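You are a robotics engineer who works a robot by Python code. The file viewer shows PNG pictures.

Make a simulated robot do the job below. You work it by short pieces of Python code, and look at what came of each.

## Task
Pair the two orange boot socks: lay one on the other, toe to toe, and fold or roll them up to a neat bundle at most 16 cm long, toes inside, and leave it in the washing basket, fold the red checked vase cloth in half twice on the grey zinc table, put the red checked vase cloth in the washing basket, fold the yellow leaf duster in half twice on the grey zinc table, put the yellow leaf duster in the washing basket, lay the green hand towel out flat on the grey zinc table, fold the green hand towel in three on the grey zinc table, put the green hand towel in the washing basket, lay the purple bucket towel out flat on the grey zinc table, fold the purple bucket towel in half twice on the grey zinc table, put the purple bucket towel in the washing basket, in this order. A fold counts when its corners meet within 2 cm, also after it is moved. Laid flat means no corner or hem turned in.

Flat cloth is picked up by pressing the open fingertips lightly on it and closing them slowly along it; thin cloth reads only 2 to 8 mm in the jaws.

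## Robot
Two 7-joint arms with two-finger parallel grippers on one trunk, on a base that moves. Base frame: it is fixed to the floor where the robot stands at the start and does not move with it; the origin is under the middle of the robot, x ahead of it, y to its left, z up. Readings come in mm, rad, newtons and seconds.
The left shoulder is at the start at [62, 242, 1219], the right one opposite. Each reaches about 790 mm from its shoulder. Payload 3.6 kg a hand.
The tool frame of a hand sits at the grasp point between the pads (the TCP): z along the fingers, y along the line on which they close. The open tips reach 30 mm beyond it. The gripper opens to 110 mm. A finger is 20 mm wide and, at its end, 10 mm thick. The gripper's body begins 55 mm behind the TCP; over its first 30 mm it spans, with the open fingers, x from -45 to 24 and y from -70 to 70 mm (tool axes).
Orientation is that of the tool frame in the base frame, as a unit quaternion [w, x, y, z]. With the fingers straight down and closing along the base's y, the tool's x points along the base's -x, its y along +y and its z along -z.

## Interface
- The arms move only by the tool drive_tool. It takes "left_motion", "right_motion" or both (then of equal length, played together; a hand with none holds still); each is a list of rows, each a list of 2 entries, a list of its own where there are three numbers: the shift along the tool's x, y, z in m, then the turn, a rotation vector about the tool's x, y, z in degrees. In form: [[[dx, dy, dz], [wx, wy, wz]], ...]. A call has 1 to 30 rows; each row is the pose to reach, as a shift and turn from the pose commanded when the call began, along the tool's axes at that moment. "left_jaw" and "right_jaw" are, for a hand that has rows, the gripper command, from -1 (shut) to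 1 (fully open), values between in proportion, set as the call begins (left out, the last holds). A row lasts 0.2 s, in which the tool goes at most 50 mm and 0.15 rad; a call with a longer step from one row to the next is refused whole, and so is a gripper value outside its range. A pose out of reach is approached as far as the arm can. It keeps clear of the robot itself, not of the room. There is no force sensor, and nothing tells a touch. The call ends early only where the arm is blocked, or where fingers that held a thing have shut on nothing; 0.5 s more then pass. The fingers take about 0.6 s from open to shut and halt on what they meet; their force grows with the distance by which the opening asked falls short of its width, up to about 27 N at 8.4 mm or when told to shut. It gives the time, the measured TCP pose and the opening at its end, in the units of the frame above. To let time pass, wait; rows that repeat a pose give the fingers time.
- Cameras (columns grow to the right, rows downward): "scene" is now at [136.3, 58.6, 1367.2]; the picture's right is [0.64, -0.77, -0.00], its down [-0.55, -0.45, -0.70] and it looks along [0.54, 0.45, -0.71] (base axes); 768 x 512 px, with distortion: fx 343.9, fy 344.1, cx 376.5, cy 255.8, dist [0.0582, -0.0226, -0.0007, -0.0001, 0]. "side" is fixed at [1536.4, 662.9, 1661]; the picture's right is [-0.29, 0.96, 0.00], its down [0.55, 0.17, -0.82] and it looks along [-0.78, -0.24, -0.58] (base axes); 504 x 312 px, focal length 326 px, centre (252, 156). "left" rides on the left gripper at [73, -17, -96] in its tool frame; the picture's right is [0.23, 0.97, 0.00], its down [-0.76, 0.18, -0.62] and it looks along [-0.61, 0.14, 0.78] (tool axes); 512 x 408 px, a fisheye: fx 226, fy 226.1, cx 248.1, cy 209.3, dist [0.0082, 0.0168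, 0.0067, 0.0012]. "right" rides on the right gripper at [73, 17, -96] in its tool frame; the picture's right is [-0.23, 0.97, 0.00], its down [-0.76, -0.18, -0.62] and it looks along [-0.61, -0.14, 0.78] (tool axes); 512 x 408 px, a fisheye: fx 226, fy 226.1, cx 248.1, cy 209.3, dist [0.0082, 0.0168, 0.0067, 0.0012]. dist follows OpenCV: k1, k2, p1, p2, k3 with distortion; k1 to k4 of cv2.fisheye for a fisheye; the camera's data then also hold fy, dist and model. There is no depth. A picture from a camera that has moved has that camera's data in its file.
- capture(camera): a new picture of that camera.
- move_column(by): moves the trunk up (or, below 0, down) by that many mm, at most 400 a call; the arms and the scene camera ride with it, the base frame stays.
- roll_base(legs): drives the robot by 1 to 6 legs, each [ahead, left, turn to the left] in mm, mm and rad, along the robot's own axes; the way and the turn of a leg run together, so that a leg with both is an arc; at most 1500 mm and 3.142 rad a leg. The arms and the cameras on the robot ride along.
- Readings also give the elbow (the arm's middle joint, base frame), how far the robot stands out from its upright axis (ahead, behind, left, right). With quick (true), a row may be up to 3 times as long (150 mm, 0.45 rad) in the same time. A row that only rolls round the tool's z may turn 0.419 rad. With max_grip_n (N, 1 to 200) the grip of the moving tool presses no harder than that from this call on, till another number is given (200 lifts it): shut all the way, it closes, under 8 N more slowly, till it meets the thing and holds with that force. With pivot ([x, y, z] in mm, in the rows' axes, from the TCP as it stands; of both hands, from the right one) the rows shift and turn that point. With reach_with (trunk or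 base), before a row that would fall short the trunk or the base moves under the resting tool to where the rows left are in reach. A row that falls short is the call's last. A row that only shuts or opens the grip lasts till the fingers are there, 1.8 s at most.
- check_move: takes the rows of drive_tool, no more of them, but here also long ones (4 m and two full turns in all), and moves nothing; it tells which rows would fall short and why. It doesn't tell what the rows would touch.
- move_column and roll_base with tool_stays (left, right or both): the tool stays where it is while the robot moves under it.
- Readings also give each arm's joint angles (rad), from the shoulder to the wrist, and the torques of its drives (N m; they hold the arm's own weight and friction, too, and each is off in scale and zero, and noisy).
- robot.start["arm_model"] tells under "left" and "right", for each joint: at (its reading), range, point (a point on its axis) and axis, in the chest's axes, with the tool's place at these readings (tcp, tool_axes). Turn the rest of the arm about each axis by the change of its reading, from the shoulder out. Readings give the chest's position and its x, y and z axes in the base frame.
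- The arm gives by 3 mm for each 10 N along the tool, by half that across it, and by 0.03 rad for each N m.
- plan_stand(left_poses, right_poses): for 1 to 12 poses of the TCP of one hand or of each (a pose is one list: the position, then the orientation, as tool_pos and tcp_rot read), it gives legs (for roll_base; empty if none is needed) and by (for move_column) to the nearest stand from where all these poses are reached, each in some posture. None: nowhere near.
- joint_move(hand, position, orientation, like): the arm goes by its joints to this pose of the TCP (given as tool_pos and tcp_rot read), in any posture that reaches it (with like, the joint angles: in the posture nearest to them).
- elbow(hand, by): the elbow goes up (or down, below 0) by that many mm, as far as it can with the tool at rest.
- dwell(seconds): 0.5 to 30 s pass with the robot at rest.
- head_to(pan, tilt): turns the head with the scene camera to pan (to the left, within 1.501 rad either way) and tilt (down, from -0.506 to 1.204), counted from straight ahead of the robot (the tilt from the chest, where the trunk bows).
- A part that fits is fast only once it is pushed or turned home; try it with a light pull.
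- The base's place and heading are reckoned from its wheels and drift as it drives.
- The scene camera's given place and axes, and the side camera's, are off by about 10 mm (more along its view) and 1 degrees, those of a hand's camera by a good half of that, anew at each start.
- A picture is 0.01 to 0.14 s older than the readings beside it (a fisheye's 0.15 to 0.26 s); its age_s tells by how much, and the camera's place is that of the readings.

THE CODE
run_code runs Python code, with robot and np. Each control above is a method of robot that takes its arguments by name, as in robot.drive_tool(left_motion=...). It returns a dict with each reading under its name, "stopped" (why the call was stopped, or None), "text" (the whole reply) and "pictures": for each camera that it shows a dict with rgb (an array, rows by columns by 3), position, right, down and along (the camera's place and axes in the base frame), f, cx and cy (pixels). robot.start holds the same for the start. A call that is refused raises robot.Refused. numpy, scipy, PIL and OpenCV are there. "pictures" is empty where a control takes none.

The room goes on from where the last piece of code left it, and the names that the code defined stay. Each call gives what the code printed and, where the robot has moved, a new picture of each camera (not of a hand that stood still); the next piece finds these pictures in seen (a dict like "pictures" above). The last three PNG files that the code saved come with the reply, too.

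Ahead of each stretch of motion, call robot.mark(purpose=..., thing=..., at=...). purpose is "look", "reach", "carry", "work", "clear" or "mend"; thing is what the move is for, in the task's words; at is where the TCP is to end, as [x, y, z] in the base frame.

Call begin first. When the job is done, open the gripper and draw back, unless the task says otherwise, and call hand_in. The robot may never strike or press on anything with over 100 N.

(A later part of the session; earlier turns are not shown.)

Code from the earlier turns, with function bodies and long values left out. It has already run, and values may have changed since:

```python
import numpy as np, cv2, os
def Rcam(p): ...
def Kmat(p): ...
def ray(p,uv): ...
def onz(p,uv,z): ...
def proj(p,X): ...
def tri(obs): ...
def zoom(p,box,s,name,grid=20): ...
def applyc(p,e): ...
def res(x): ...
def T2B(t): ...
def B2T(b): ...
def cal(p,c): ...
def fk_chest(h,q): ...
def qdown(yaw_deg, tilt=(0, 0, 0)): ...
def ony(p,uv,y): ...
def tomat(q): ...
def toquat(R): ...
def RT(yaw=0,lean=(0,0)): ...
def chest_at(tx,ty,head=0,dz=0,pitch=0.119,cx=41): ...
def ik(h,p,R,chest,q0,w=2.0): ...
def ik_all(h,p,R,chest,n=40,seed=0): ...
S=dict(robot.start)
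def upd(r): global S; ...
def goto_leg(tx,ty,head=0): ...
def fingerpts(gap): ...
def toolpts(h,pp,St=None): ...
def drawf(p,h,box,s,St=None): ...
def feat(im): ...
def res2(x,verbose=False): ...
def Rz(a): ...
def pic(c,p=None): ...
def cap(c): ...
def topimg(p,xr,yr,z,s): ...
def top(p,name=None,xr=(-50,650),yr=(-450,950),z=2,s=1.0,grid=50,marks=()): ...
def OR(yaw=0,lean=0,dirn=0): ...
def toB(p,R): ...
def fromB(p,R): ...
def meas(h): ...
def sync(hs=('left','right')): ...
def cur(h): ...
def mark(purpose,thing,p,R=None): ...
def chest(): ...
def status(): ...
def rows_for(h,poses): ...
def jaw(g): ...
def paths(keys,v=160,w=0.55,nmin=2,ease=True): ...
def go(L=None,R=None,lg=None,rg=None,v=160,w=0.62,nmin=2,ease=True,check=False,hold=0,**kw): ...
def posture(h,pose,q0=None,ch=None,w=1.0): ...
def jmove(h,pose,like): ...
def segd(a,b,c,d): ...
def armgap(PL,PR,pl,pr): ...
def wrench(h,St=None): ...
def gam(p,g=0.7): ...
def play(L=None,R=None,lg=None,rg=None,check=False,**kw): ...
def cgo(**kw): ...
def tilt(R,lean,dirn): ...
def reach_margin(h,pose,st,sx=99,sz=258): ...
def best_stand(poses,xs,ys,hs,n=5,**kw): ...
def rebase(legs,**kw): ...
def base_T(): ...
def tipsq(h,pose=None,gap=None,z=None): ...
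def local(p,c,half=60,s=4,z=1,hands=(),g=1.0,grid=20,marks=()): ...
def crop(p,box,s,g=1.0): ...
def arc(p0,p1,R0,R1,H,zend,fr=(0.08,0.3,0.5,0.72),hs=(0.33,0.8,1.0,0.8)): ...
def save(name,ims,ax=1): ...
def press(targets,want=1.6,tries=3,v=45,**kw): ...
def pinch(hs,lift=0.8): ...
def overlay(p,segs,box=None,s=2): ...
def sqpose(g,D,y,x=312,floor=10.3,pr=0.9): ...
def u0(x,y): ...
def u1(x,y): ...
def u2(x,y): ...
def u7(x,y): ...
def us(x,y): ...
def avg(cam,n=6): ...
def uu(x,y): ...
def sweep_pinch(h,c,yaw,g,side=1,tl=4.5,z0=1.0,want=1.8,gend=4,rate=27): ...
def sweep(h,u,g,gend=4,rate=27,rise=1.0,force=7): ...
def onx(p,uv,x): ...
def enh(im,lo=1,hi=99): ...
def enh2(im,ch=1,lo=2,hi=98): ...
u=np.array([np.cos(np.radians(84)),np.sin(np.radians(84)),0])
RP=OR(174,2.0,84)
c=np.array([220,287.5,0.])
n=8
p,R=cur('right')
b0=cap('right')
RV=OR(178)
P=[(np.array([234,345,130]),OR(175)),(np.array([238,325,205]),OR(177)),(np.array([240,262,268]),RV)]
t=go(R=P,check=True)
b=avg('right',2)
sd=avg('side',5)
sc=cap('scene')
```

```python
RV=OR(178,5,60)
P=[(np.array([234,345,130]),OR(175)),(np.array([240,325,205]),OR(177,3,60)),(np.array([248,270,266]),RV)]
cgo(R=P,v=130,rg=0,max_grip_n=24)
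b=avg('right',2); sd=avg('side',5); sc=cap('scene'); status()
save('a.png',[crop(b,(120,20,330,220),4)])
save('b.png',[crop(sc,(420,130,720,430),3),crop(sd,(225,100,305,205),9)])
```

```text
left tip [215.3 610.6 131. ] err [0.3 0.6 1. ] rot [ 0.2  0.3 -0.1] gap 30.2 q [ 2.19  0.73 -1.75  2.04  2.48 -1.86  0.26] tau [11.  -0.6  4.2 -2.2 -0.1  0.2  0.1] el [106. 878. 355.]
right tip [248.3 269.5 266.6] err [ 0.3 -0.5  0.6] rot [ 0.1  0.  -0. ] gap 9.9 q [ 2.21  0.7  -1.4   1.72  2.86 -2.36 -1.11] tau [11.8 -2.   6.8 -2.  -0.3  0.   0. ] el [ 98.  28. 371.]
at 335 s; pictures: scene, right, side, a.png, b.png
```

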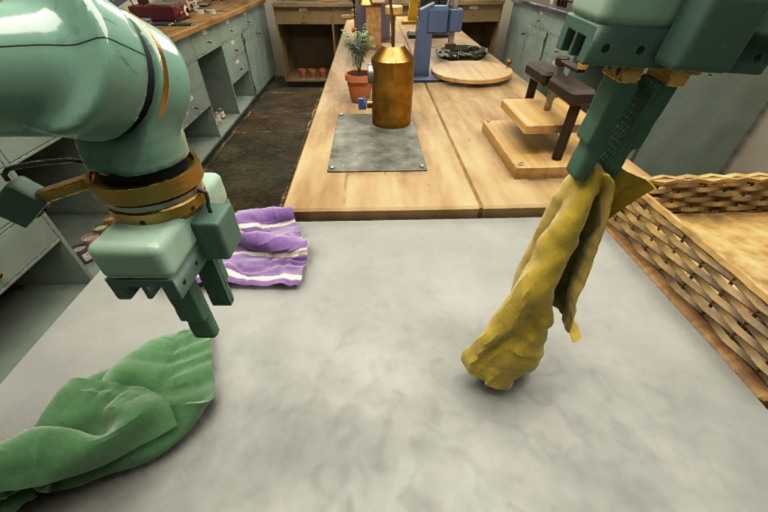

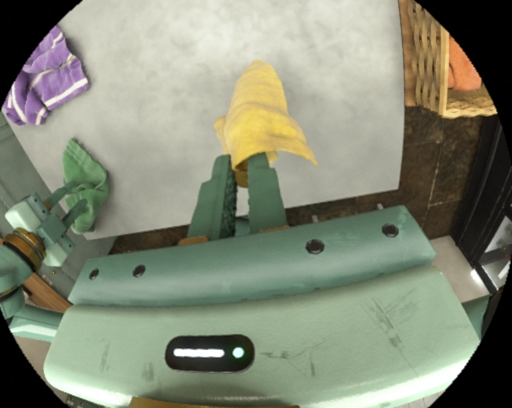

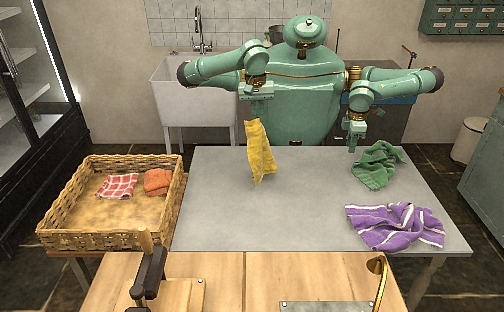

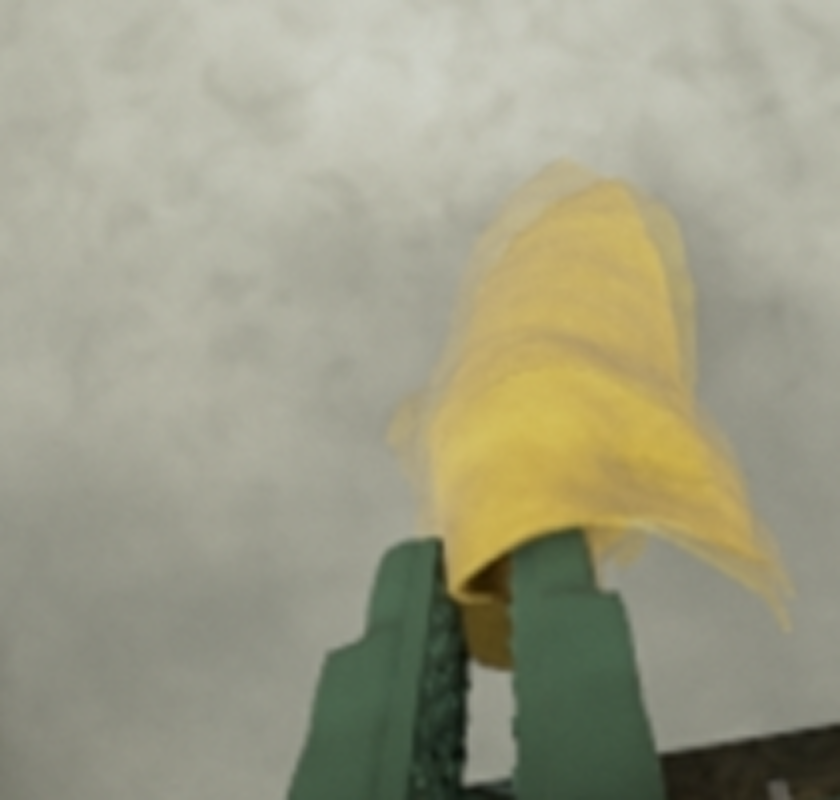

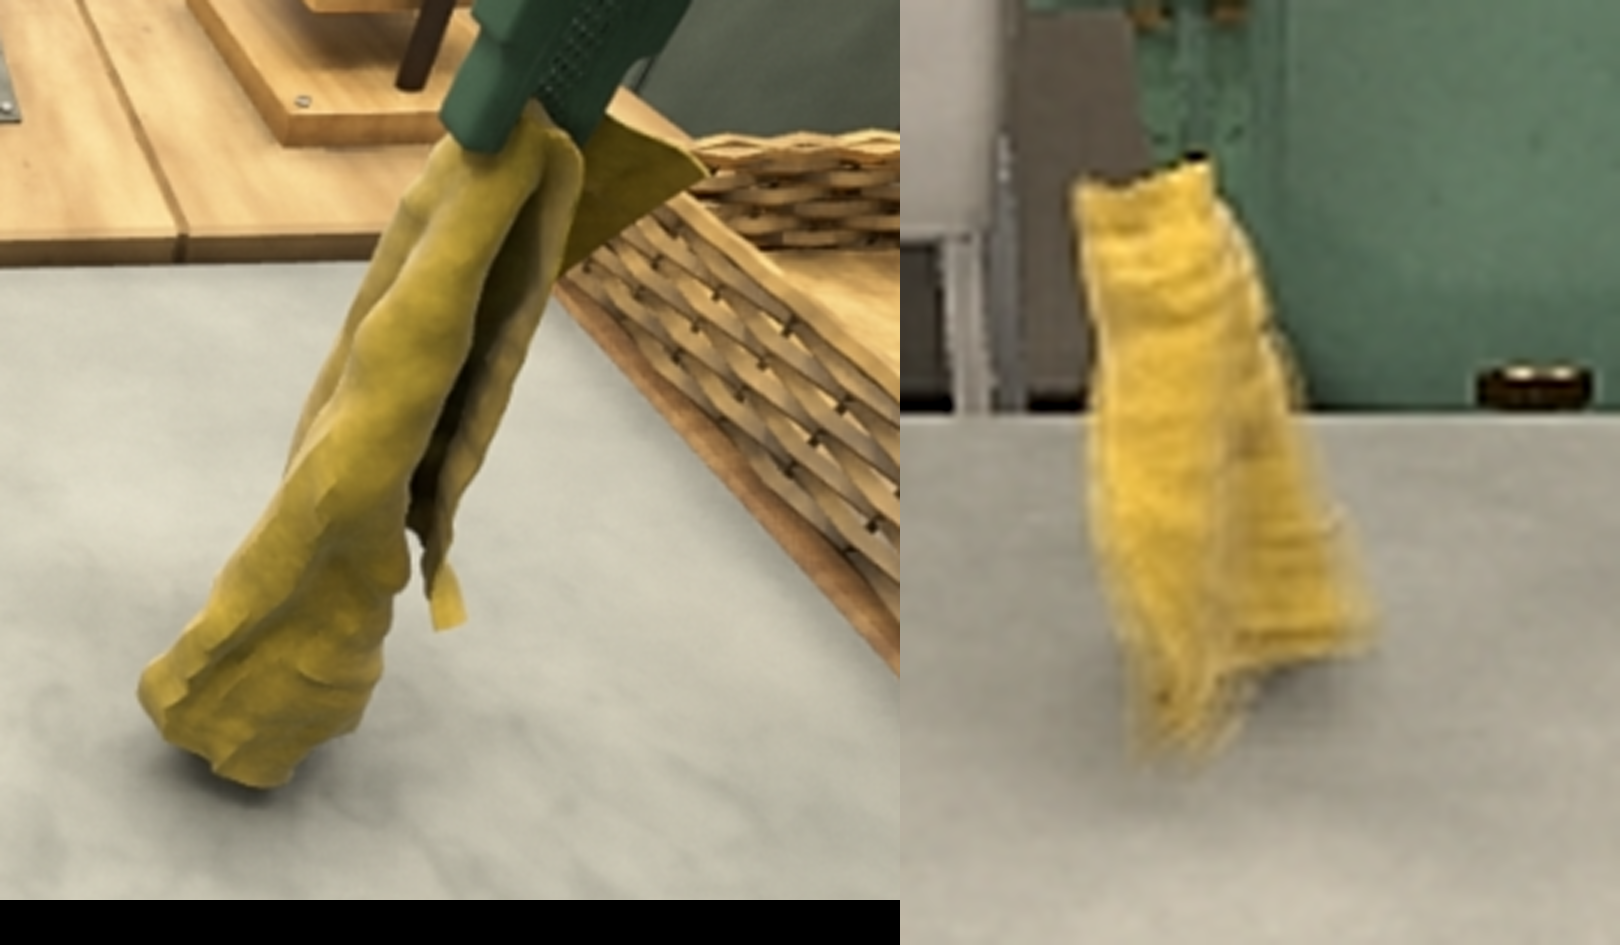

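```python
b=avg('right',2); sd=avg('side',4); sc=avg('scene',2); a=cap('left'); print(S['t'])
save('a.png',[crop(b,(170,30,340,210),5)])
save('b.png',[crop(sc,(440,140,680,410),4),crop(sd,(230,105,295,200),11)])
```

```text
333.7
at 338 s; pictures: a.png, b.png
```

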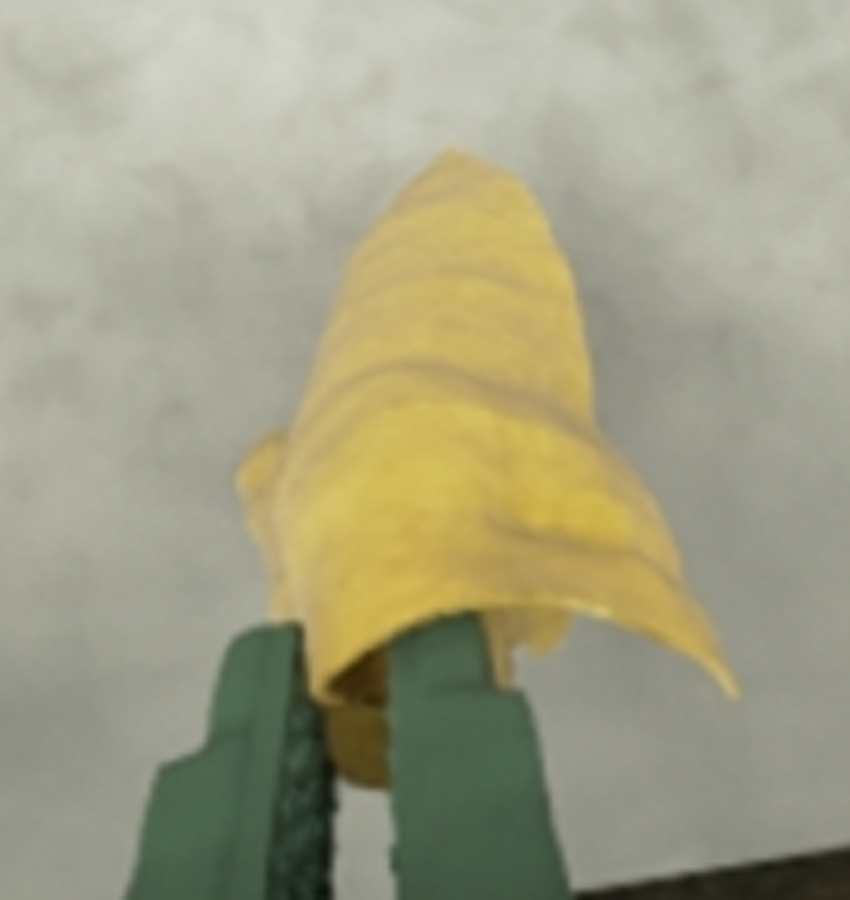

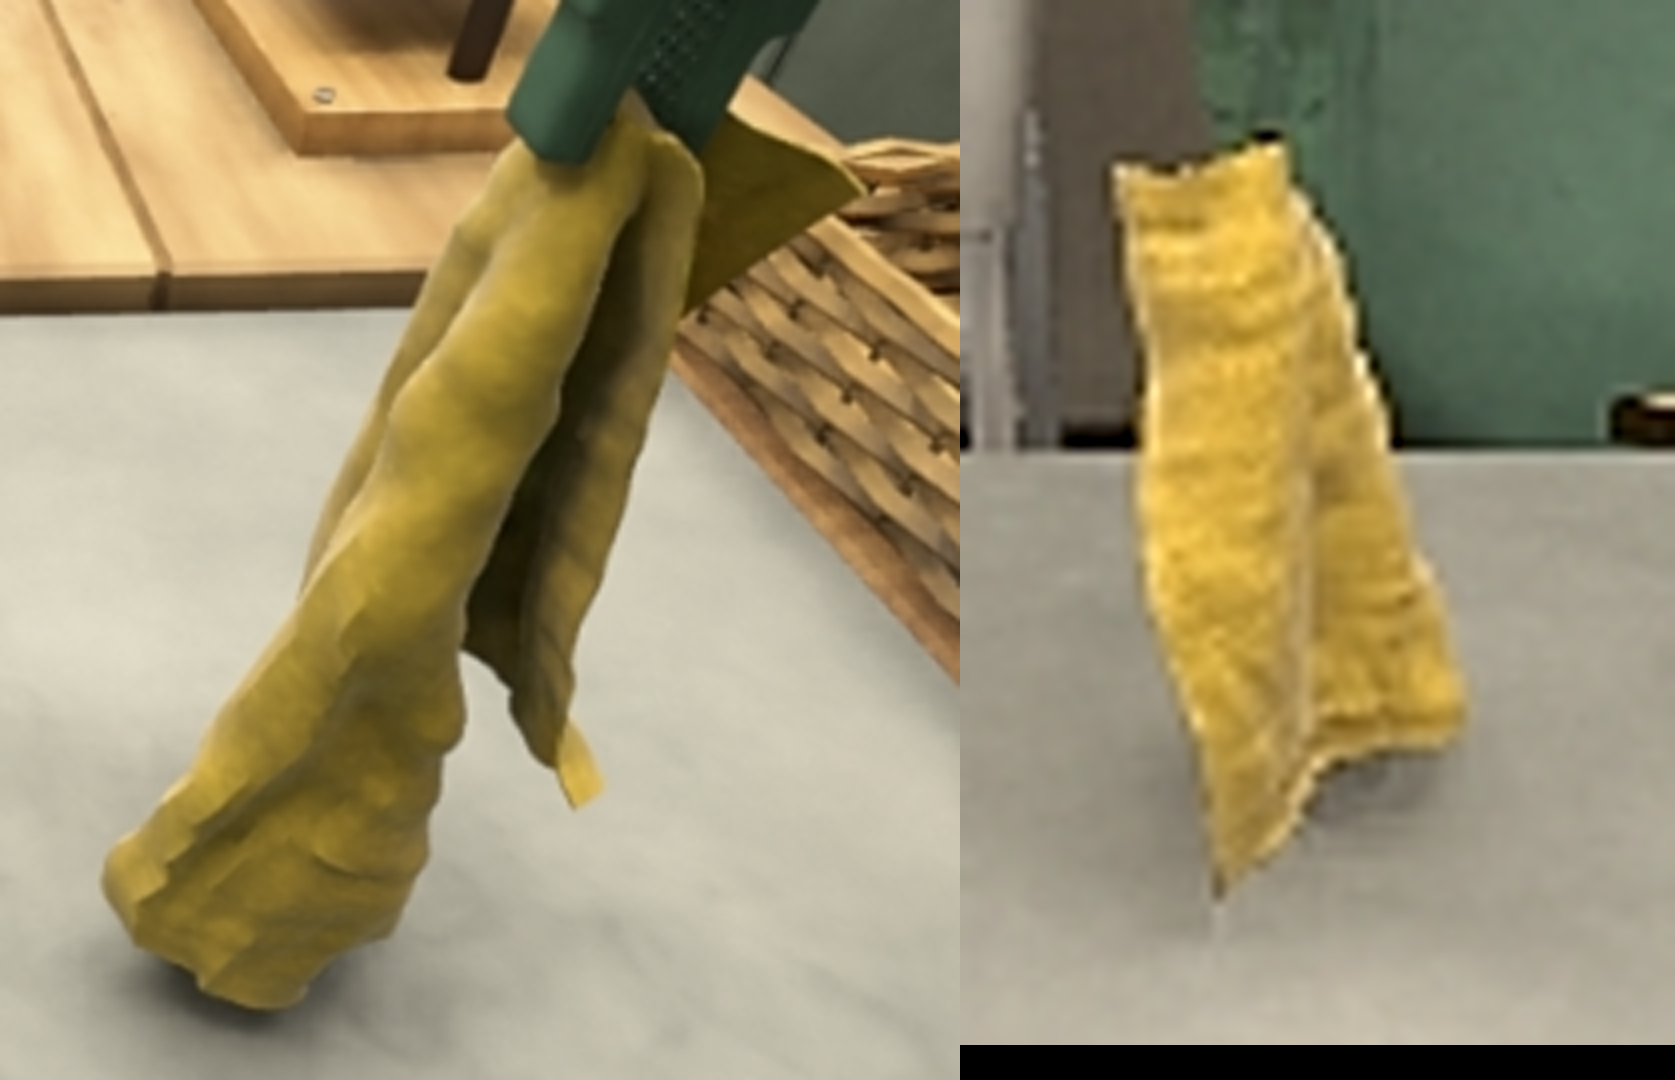

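```python
mark('mend','yellow leaf duster',[400,330,10],OR(88))
P=[(np.array([195,300,266]),OR(130,12,20)),(np.array([160,325,264]),OR(88,16,0)),(np.array([195,330,232]),OR(88,12,0)),(np.array([262,330,162]),OR(88,6,0)),(np.array([340,330,78]),OR(88)),(np.array([390,330,22]),OR(88)),(np.array([400,330,10]),OR(88))]
cgo(R=P,v=[130,130,120,130,130,120,60],w=0.7)
b=avg('right',2); sd=avg('side',4); sc=avg('scene',2); status()
save('a.png',[top(sc,xr=(80,480),yr=(130,580),z=3,s=2.2,grid=50),top(sd,xr=(80,480),yr=(130,580),z=3,s=2.2,grid=50)])
```

```text
left tip [215.6 610.6 130.7] err [0.6 0.6 0.7] rot [ 0.2  0.3 -0.1] gap 30.2 q [ 2.19  0.73 -1.75  2.04  2.48 -1.86  0.26] tau [11.2 -0.   4.2 -2.4  0.   0.   0. ] el [106. 878. 355.]
right tip [400.2 329.6   9.7] err [ 0.2 -0.4 -0.3] rot [-0.2  0.1  0. ] gap 9.6 q [ 1.84  0.27 -1.8   1.07  2.24 -1.7  -0.24] tau [17.5  0.5  6.4 -0.7 -0.3  0.1  0. ] el [176. 152. 271.]
at 344 s; pictures: scene, right, side, a.png
```

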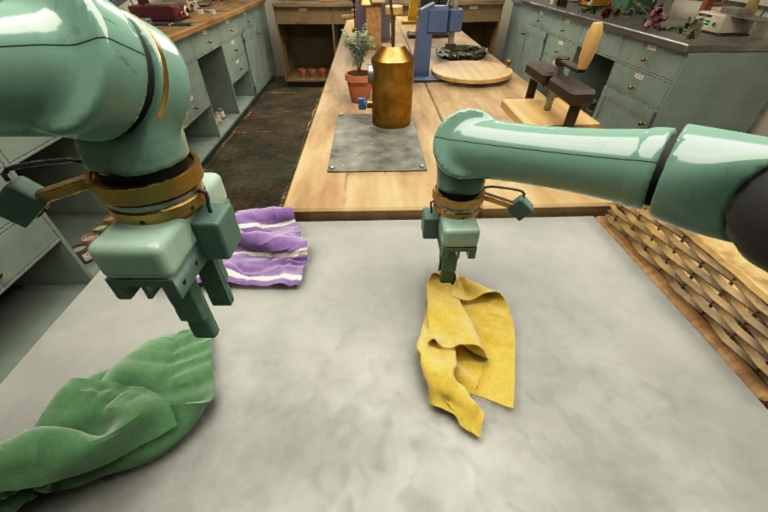

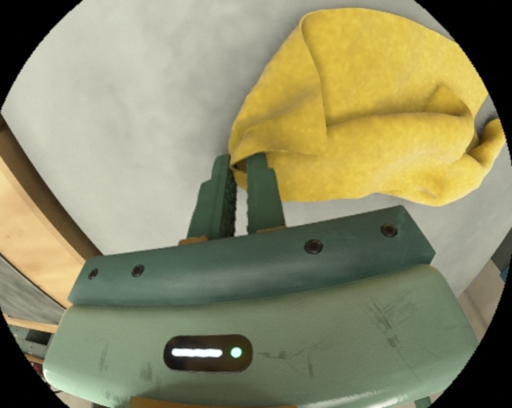

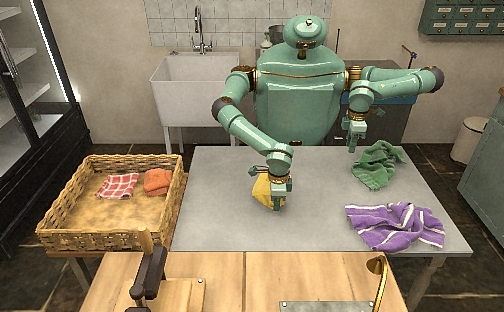

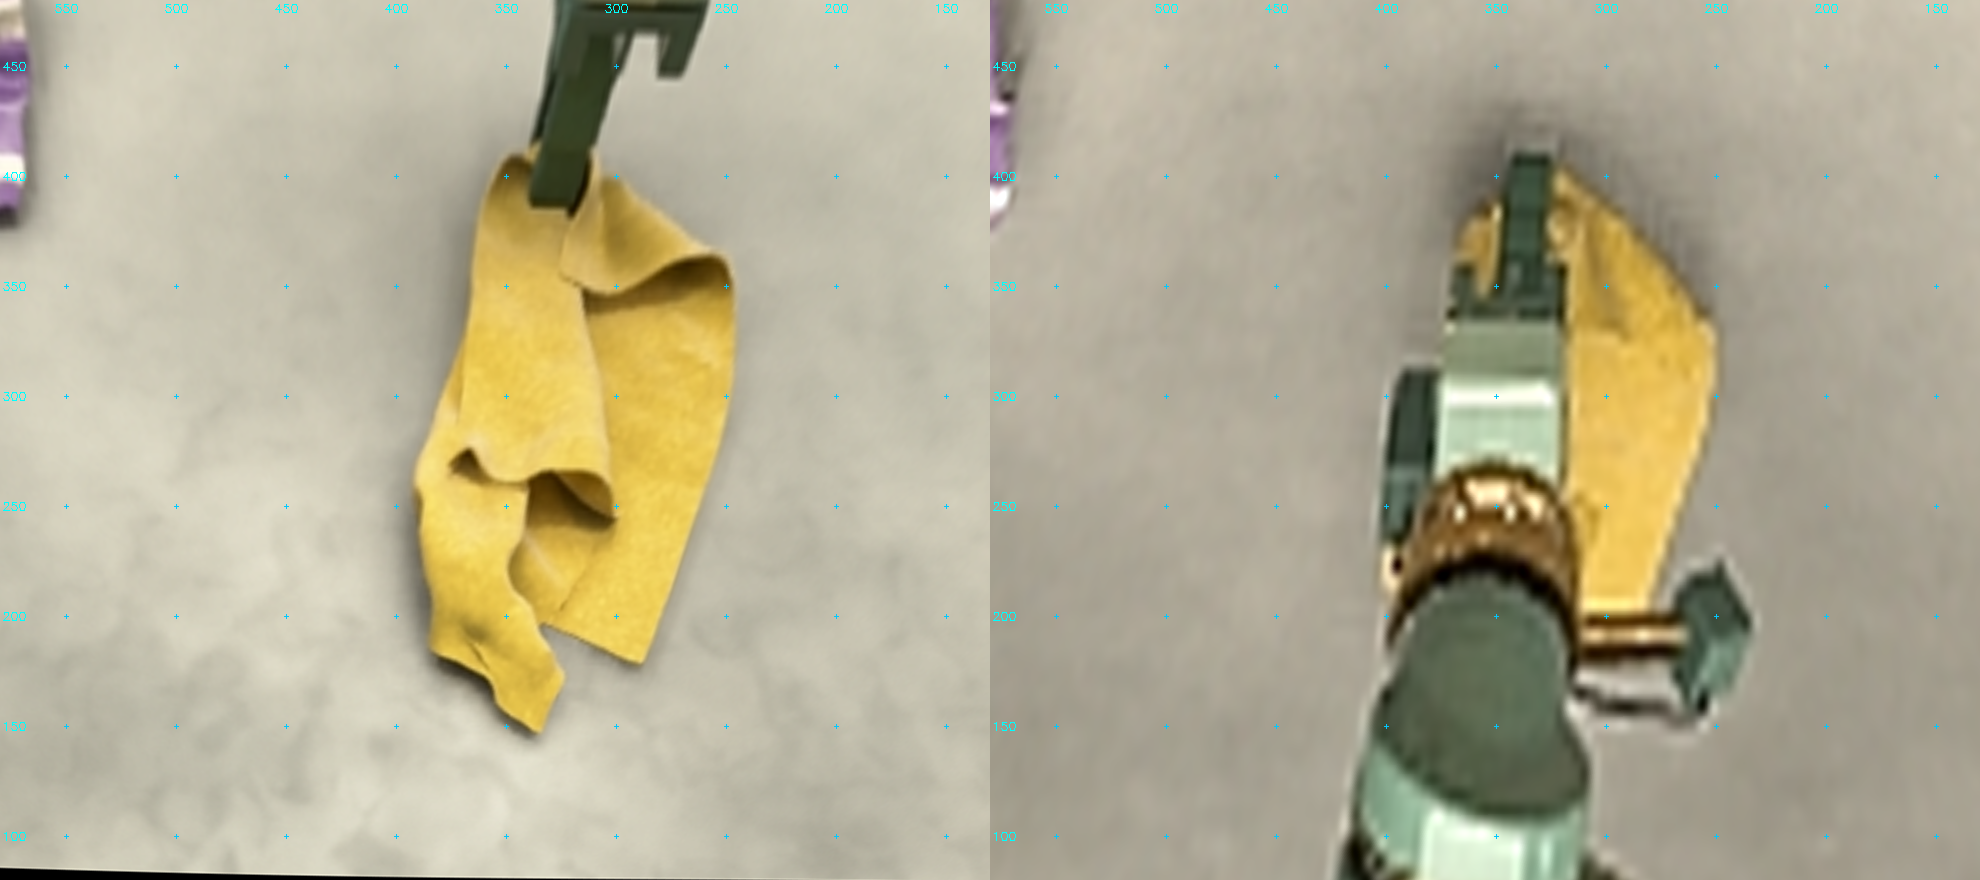

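```python
p0,R0=cur('right')
play(R=[(p0+[0,0,2],R0)],rg=36,max_grip_n=200)
mark('mend','yellow leaf duster',[178,350,2],OR(-15))
cgo(R=[(p0+[8,0,45],R0),(np.array([300,220,85]),OR(88)),(np.array([215,150,70]),OR(90))],L=[(np.array([212,590,128]),OR(-88)),(np.array([190,440,90]),OR(-50)),(np.array([178,356,45]),OR(-20))],lg=36,v=[110,200,200],w=0.7)
a=avg('left',2); b=avg('right',2); sc=avg('scene',2); status()
save('a.png',[local(a,(200,340),80,5.5,2,hands=('left',)),local(b,(200,320),80,5.5,2)])
```

```text
left tip [177.2 355.9  45.2] err [-0.8 -0.1  0.2] rot [0.3 0.1 0. ] gap 36.1 q [ 2.24 -0.14 -1.98  1.63  2.41 -1.32  1.59] tau [12.3  4.   4.  -2.9 -0.1  0.1  0. ] el [152. 620. 381.]
right tip [214.  149.6  69.7] err [-1.  -0.4 -0.3] rot [ 0.2 -0.1 -0.1] gap 35.6 q [ 2.14  1.14 -1.88  2.09  2.28 -1.82 -0.08] tau [10.4 -3.3  7.2 -1.4 -0.1 -0.   0. ] el [ 16. -64. 304.]
at 348 s; pictures: scene, right, left, side, a.png
```

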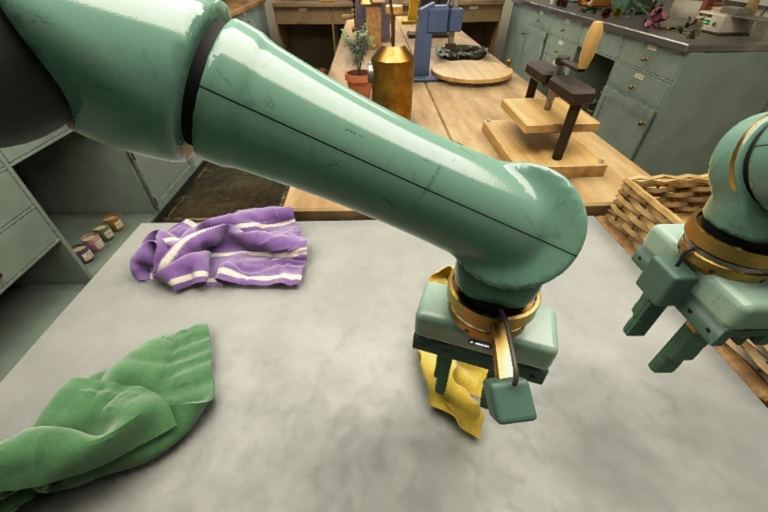

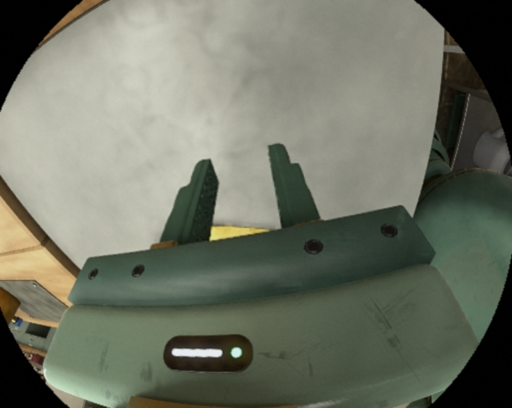

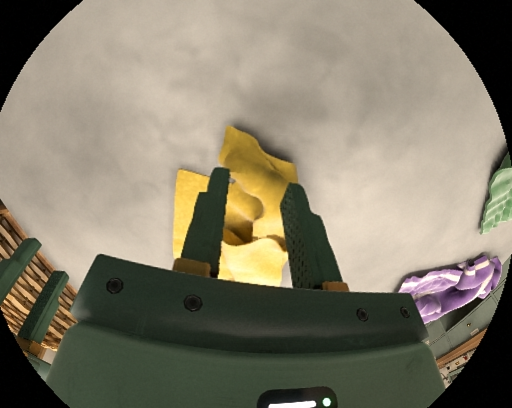

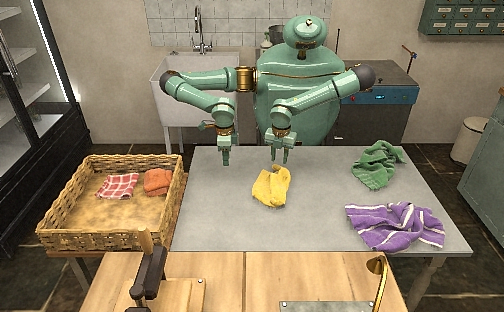

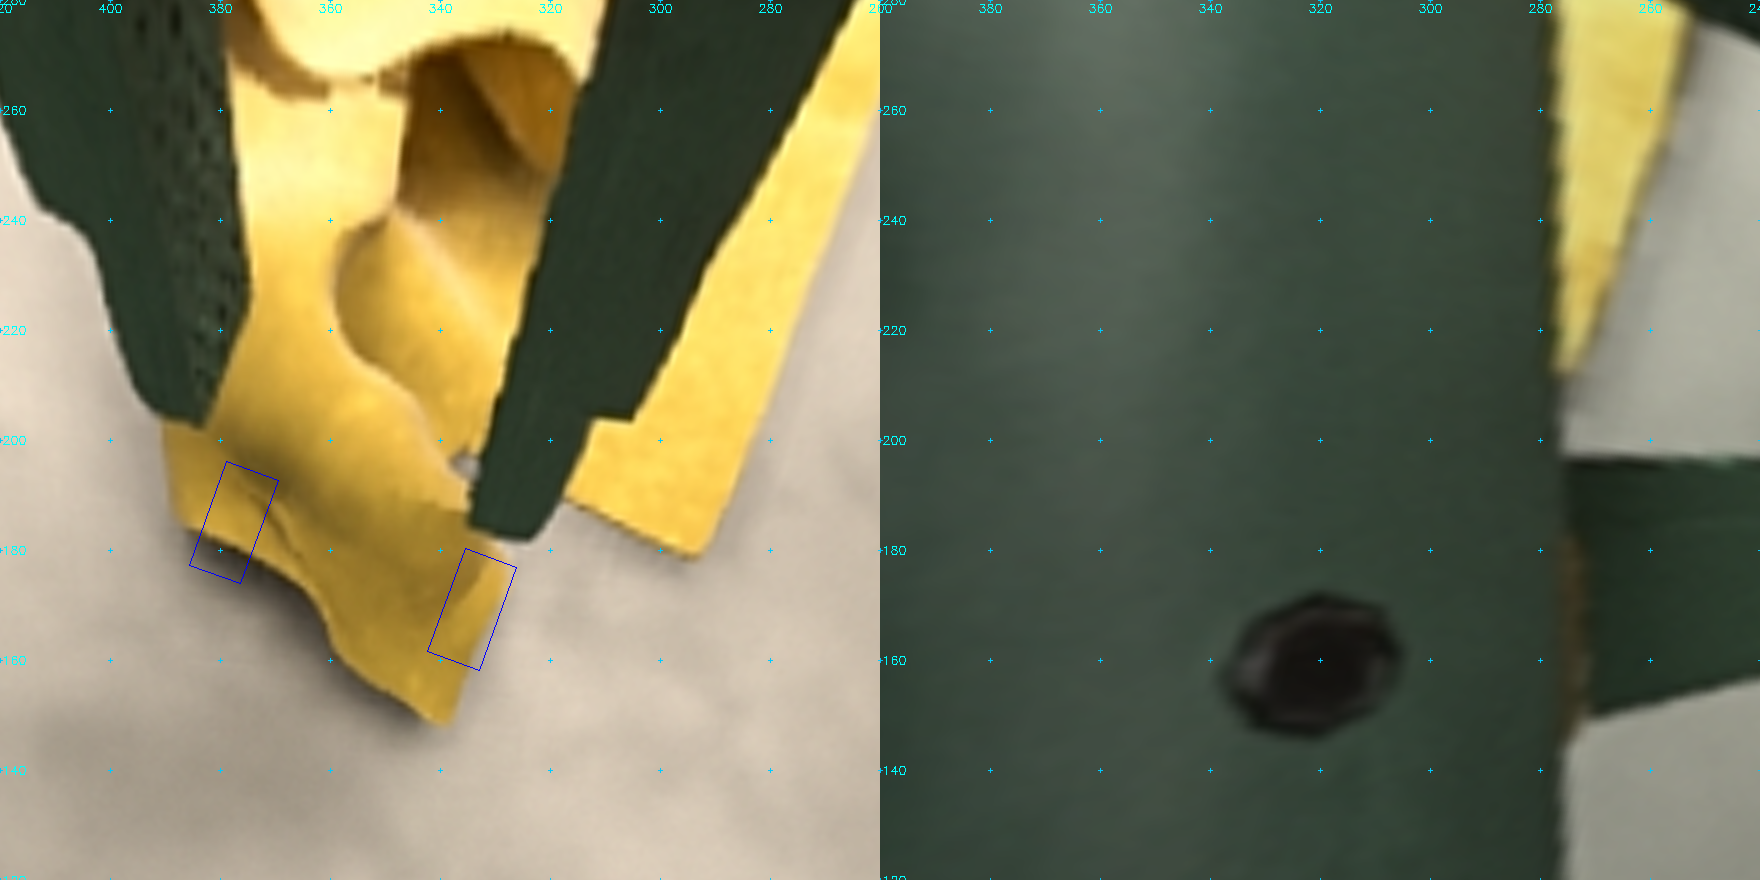

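```python
RA=OR(-22)
press({'left':([175,350.5],0.5,RA)},want=1.8)
pinch(['left'])
a0=cap('left')
cgo(L=[(np.array([174,356,28]),RA),(np.array([165,410,48]),OR(-12)),(np.array([160,480,35]),OR(0))],v=[70,130,130])
a=avg('left',2); b=avg('right',2); sc=avg('scene',2); sd=avg('side',2); status()
save('a.png',[top(sc,xr=(80,480),yr=(130,580),z=3,s=2.2,grid=50),top(sd,xr=(80,480),yr=(130,580),z=3,s=2.2,grid=50)])
```

```text
z {'left': 0.5} give {'left': 2.7}
gaps {'left': 3.6} {'left': 3.1}
left tip [160.5 480.2  35. ] err [0.5 0.2 0. ] rot [-0.4  0.3 -0.3] gap 3.1 q [ 2.37  0.18 -2.15  2.07  2.25 -1.09  1.89] tau [10.8  1.6  3.4 -3.   0.1  0.   0.1] el [141. 721. 418.]
right tip [214.1 149.6  69.8] err [-0.9 -0.4 -0.2] rot [ 0.3 -0.  -0.2] gap 35.6 q [ 2.13  1.14 -1.88  2.09  2.27 -1.82 -0.08] tau [10.3 -3.3  7.  -1.3 -0.2  0.   0. ] el [ 16. -62. 305.]
at 355 s; pictures: scene, left, side, a.png
```

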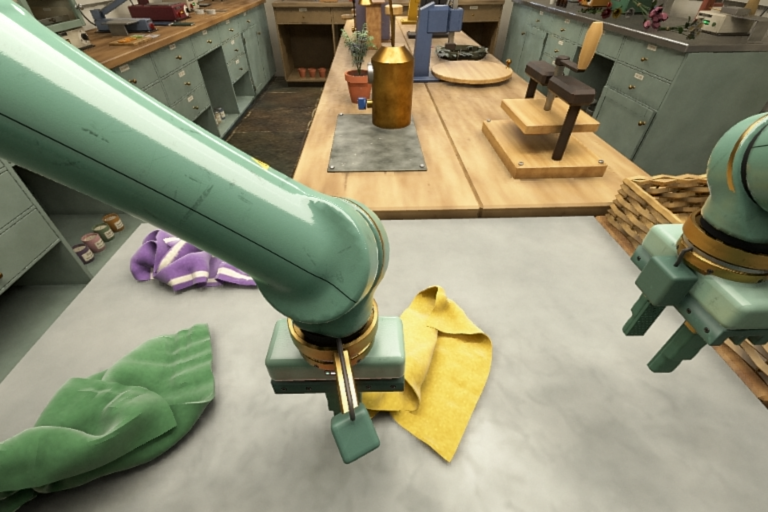

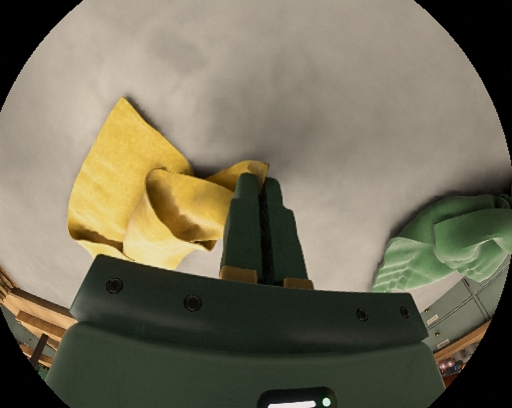

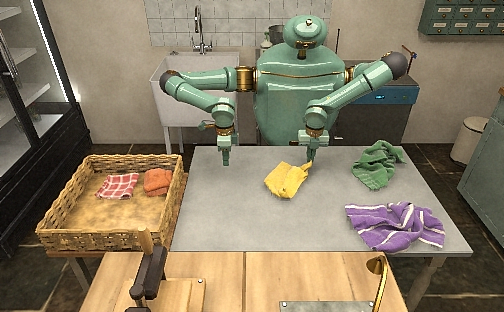

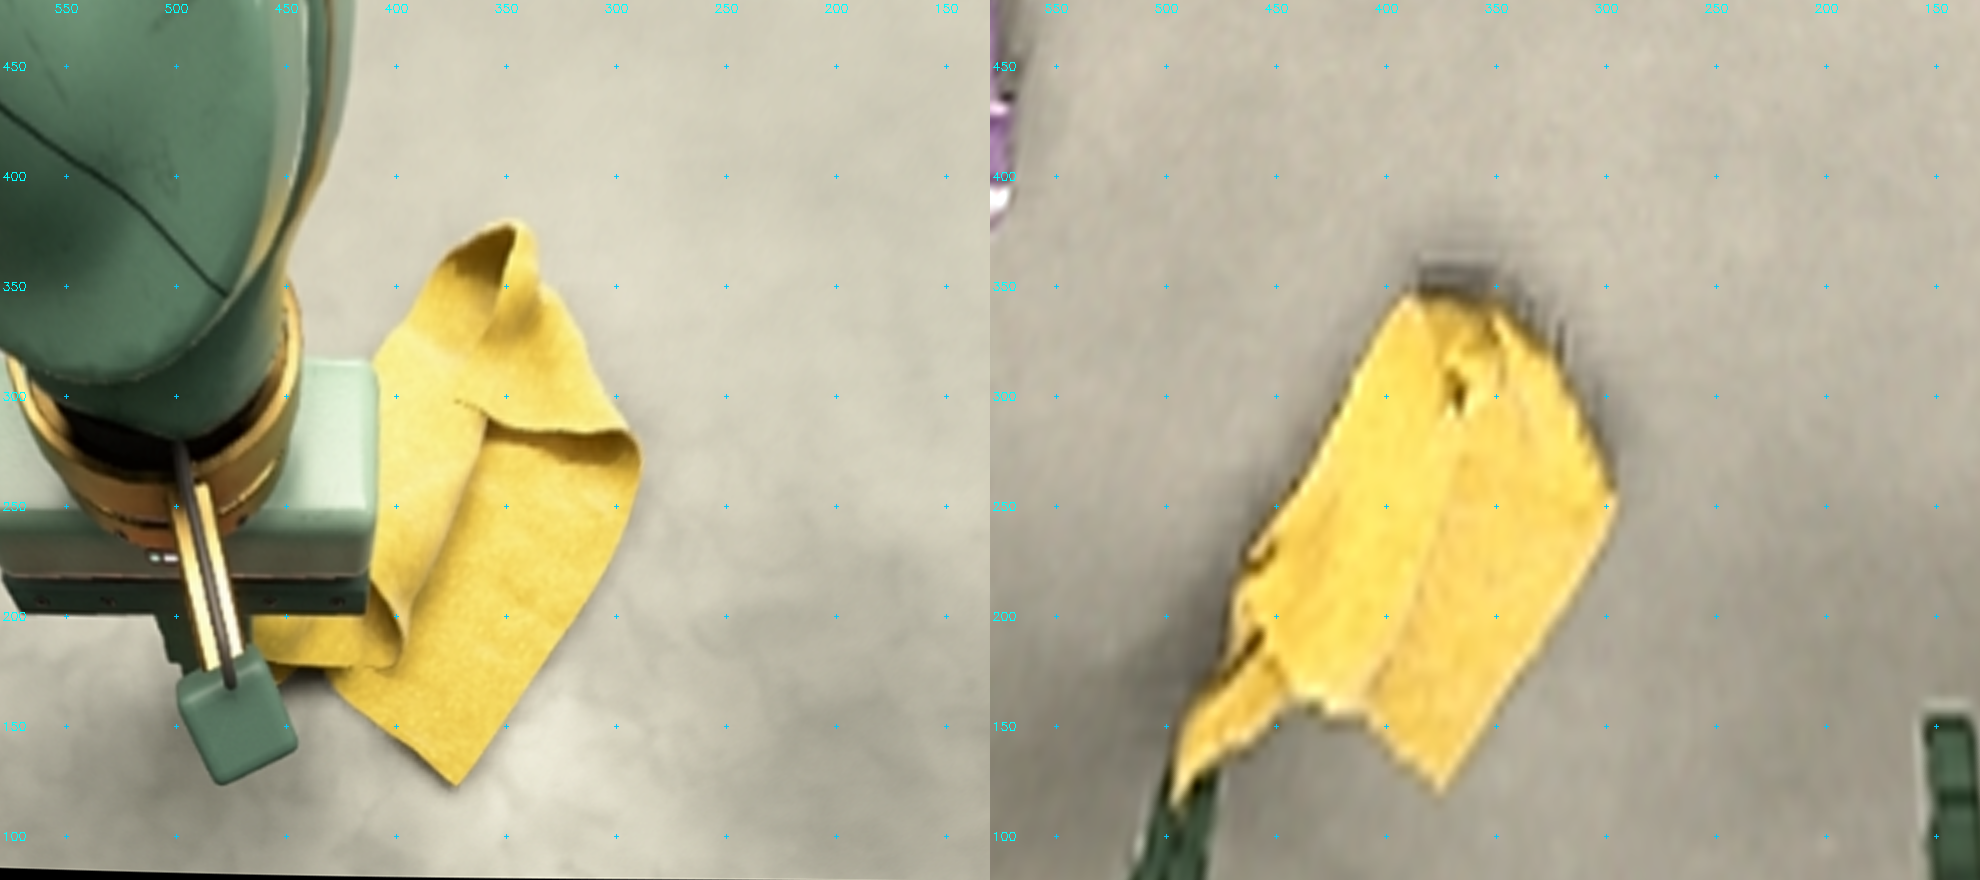

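```python
RB_=OR(98)
mark('mend','yellow leaf duster',[157,378,1],RB_)
cgo(L=[(np.array([162,484,38]),OR(-5,18,-90)),(np.array([163,486,40]),OR(-8,32,-90))],R=[(np.array([175,300,62]),OR(95)),(np.array([157,377.5,26]),RB_)],rg=36,v=[200,130])
b=cap('right')
save('a.png',[local(b,(170,380),70,5,1,hands=('right',))]); status()
```

```text
left tip [163.6 486.9  40.1] err [0.6 0.9 0.1] rot [-0.2  0.1 -0.1] gap 3.1 q [ 2.14  0.68 -2.09  2.27  1.84 -0.72  1.53] tau [11.  -0.6  3.9 -0.3  0.1  0.5  0.2] el [120. 868. 337.]
right tip [157.2 377.3  26.2] err [ 0.2 -0.2  0.2] rot [-0.1 -0.1 -0.2] gap 35.6 q [ 2.03  0.44 -1.86  2.16  2.11 -1.55  0.42] tau [11.5 -0.4  6.9 -0.6 -0.2  0.1  0. ] el [155.  99. 322.]
at 357 s; pictures: scene, right, left, side, a.png
```

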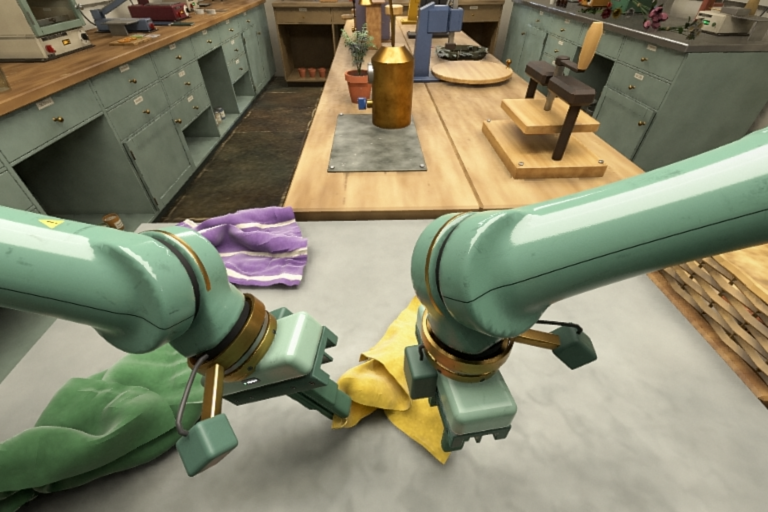

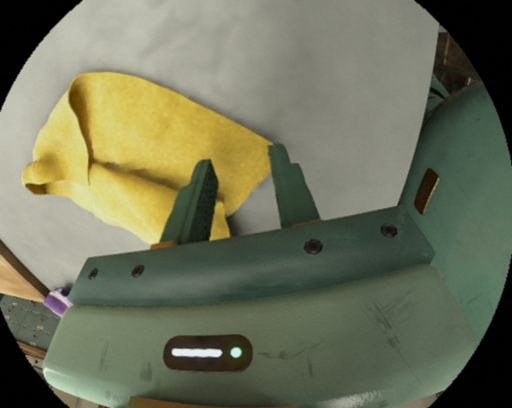

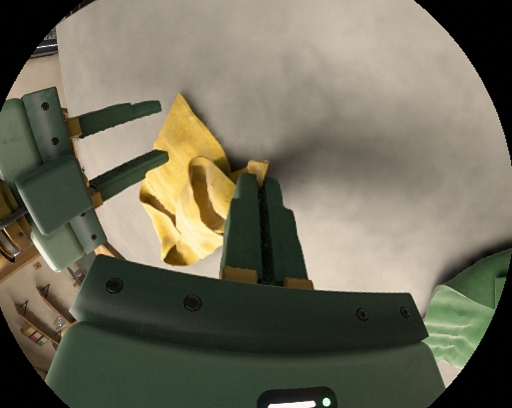

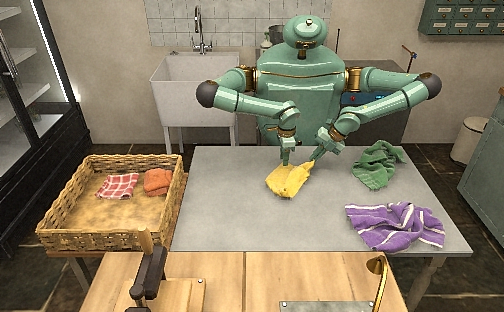

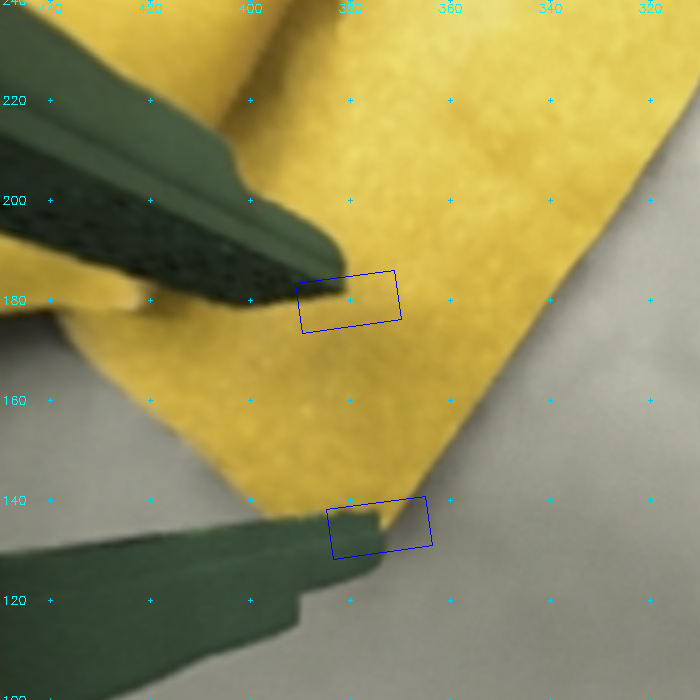

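```python
go(R=[(np.array([158,385.5,12]),RB_)],v=70)
press({'right':([158,386],-0.2,RB_)},want=2.2)
pinch(['right'])
mark('mend','yellow leaf duster',[370,300,250],OR(125))
L=[(np.array([175,492,70]),OR(-10,25,-90)),(np.array([250,492,160]),OR(-15,10,-60)),(np.array([350,478,252]),OR(-18,8,0))]
R=[(np.array([170,368,50]),OR(102)),(np.array([250,325,155]),OR(115,3,0)),(np.array([350,303,250]),OR(122,8,0))]
cgo(L=L,R=R,v=[90,150,150])
sc=cap('scene'); sd=cap('side'); status()
save('a.png',[crop(sc,(270,100,600,400),3),crop(sd,(235,100,345,205),8)])
```

```text
z {'right': -0.2} give {'right': 2.8}
gaps {'right': 2.6} {'right': 2.6}
left tip [350.7 478.5 251.6] err [ 0.7  0.5 -0.4] rot [-0.5  0.1 -0.2] gap 3.1 q [ 2.38  0.12 -1.85  1.13  2.69 -1.92  1.26] tau [14.6  2.5  3.2 -4.2 -0.2  0.1  0.1] el [137. 701. 428.]
right tip [349.7 301.8 250.1] err [-0.3 -1.2  0.1] rot [ 0.2  0.2 -0.1] gap 2.6 q [ 2.27  0.45 -1.65  1.35  2.59 -2.12 -0.51] tau [14.5 -0.9  7.  -2.6 -0.4 -0.  -0.1] el [129.  97. 393.]
at 365 s; pictures: scene, right, left, side, a.png
```

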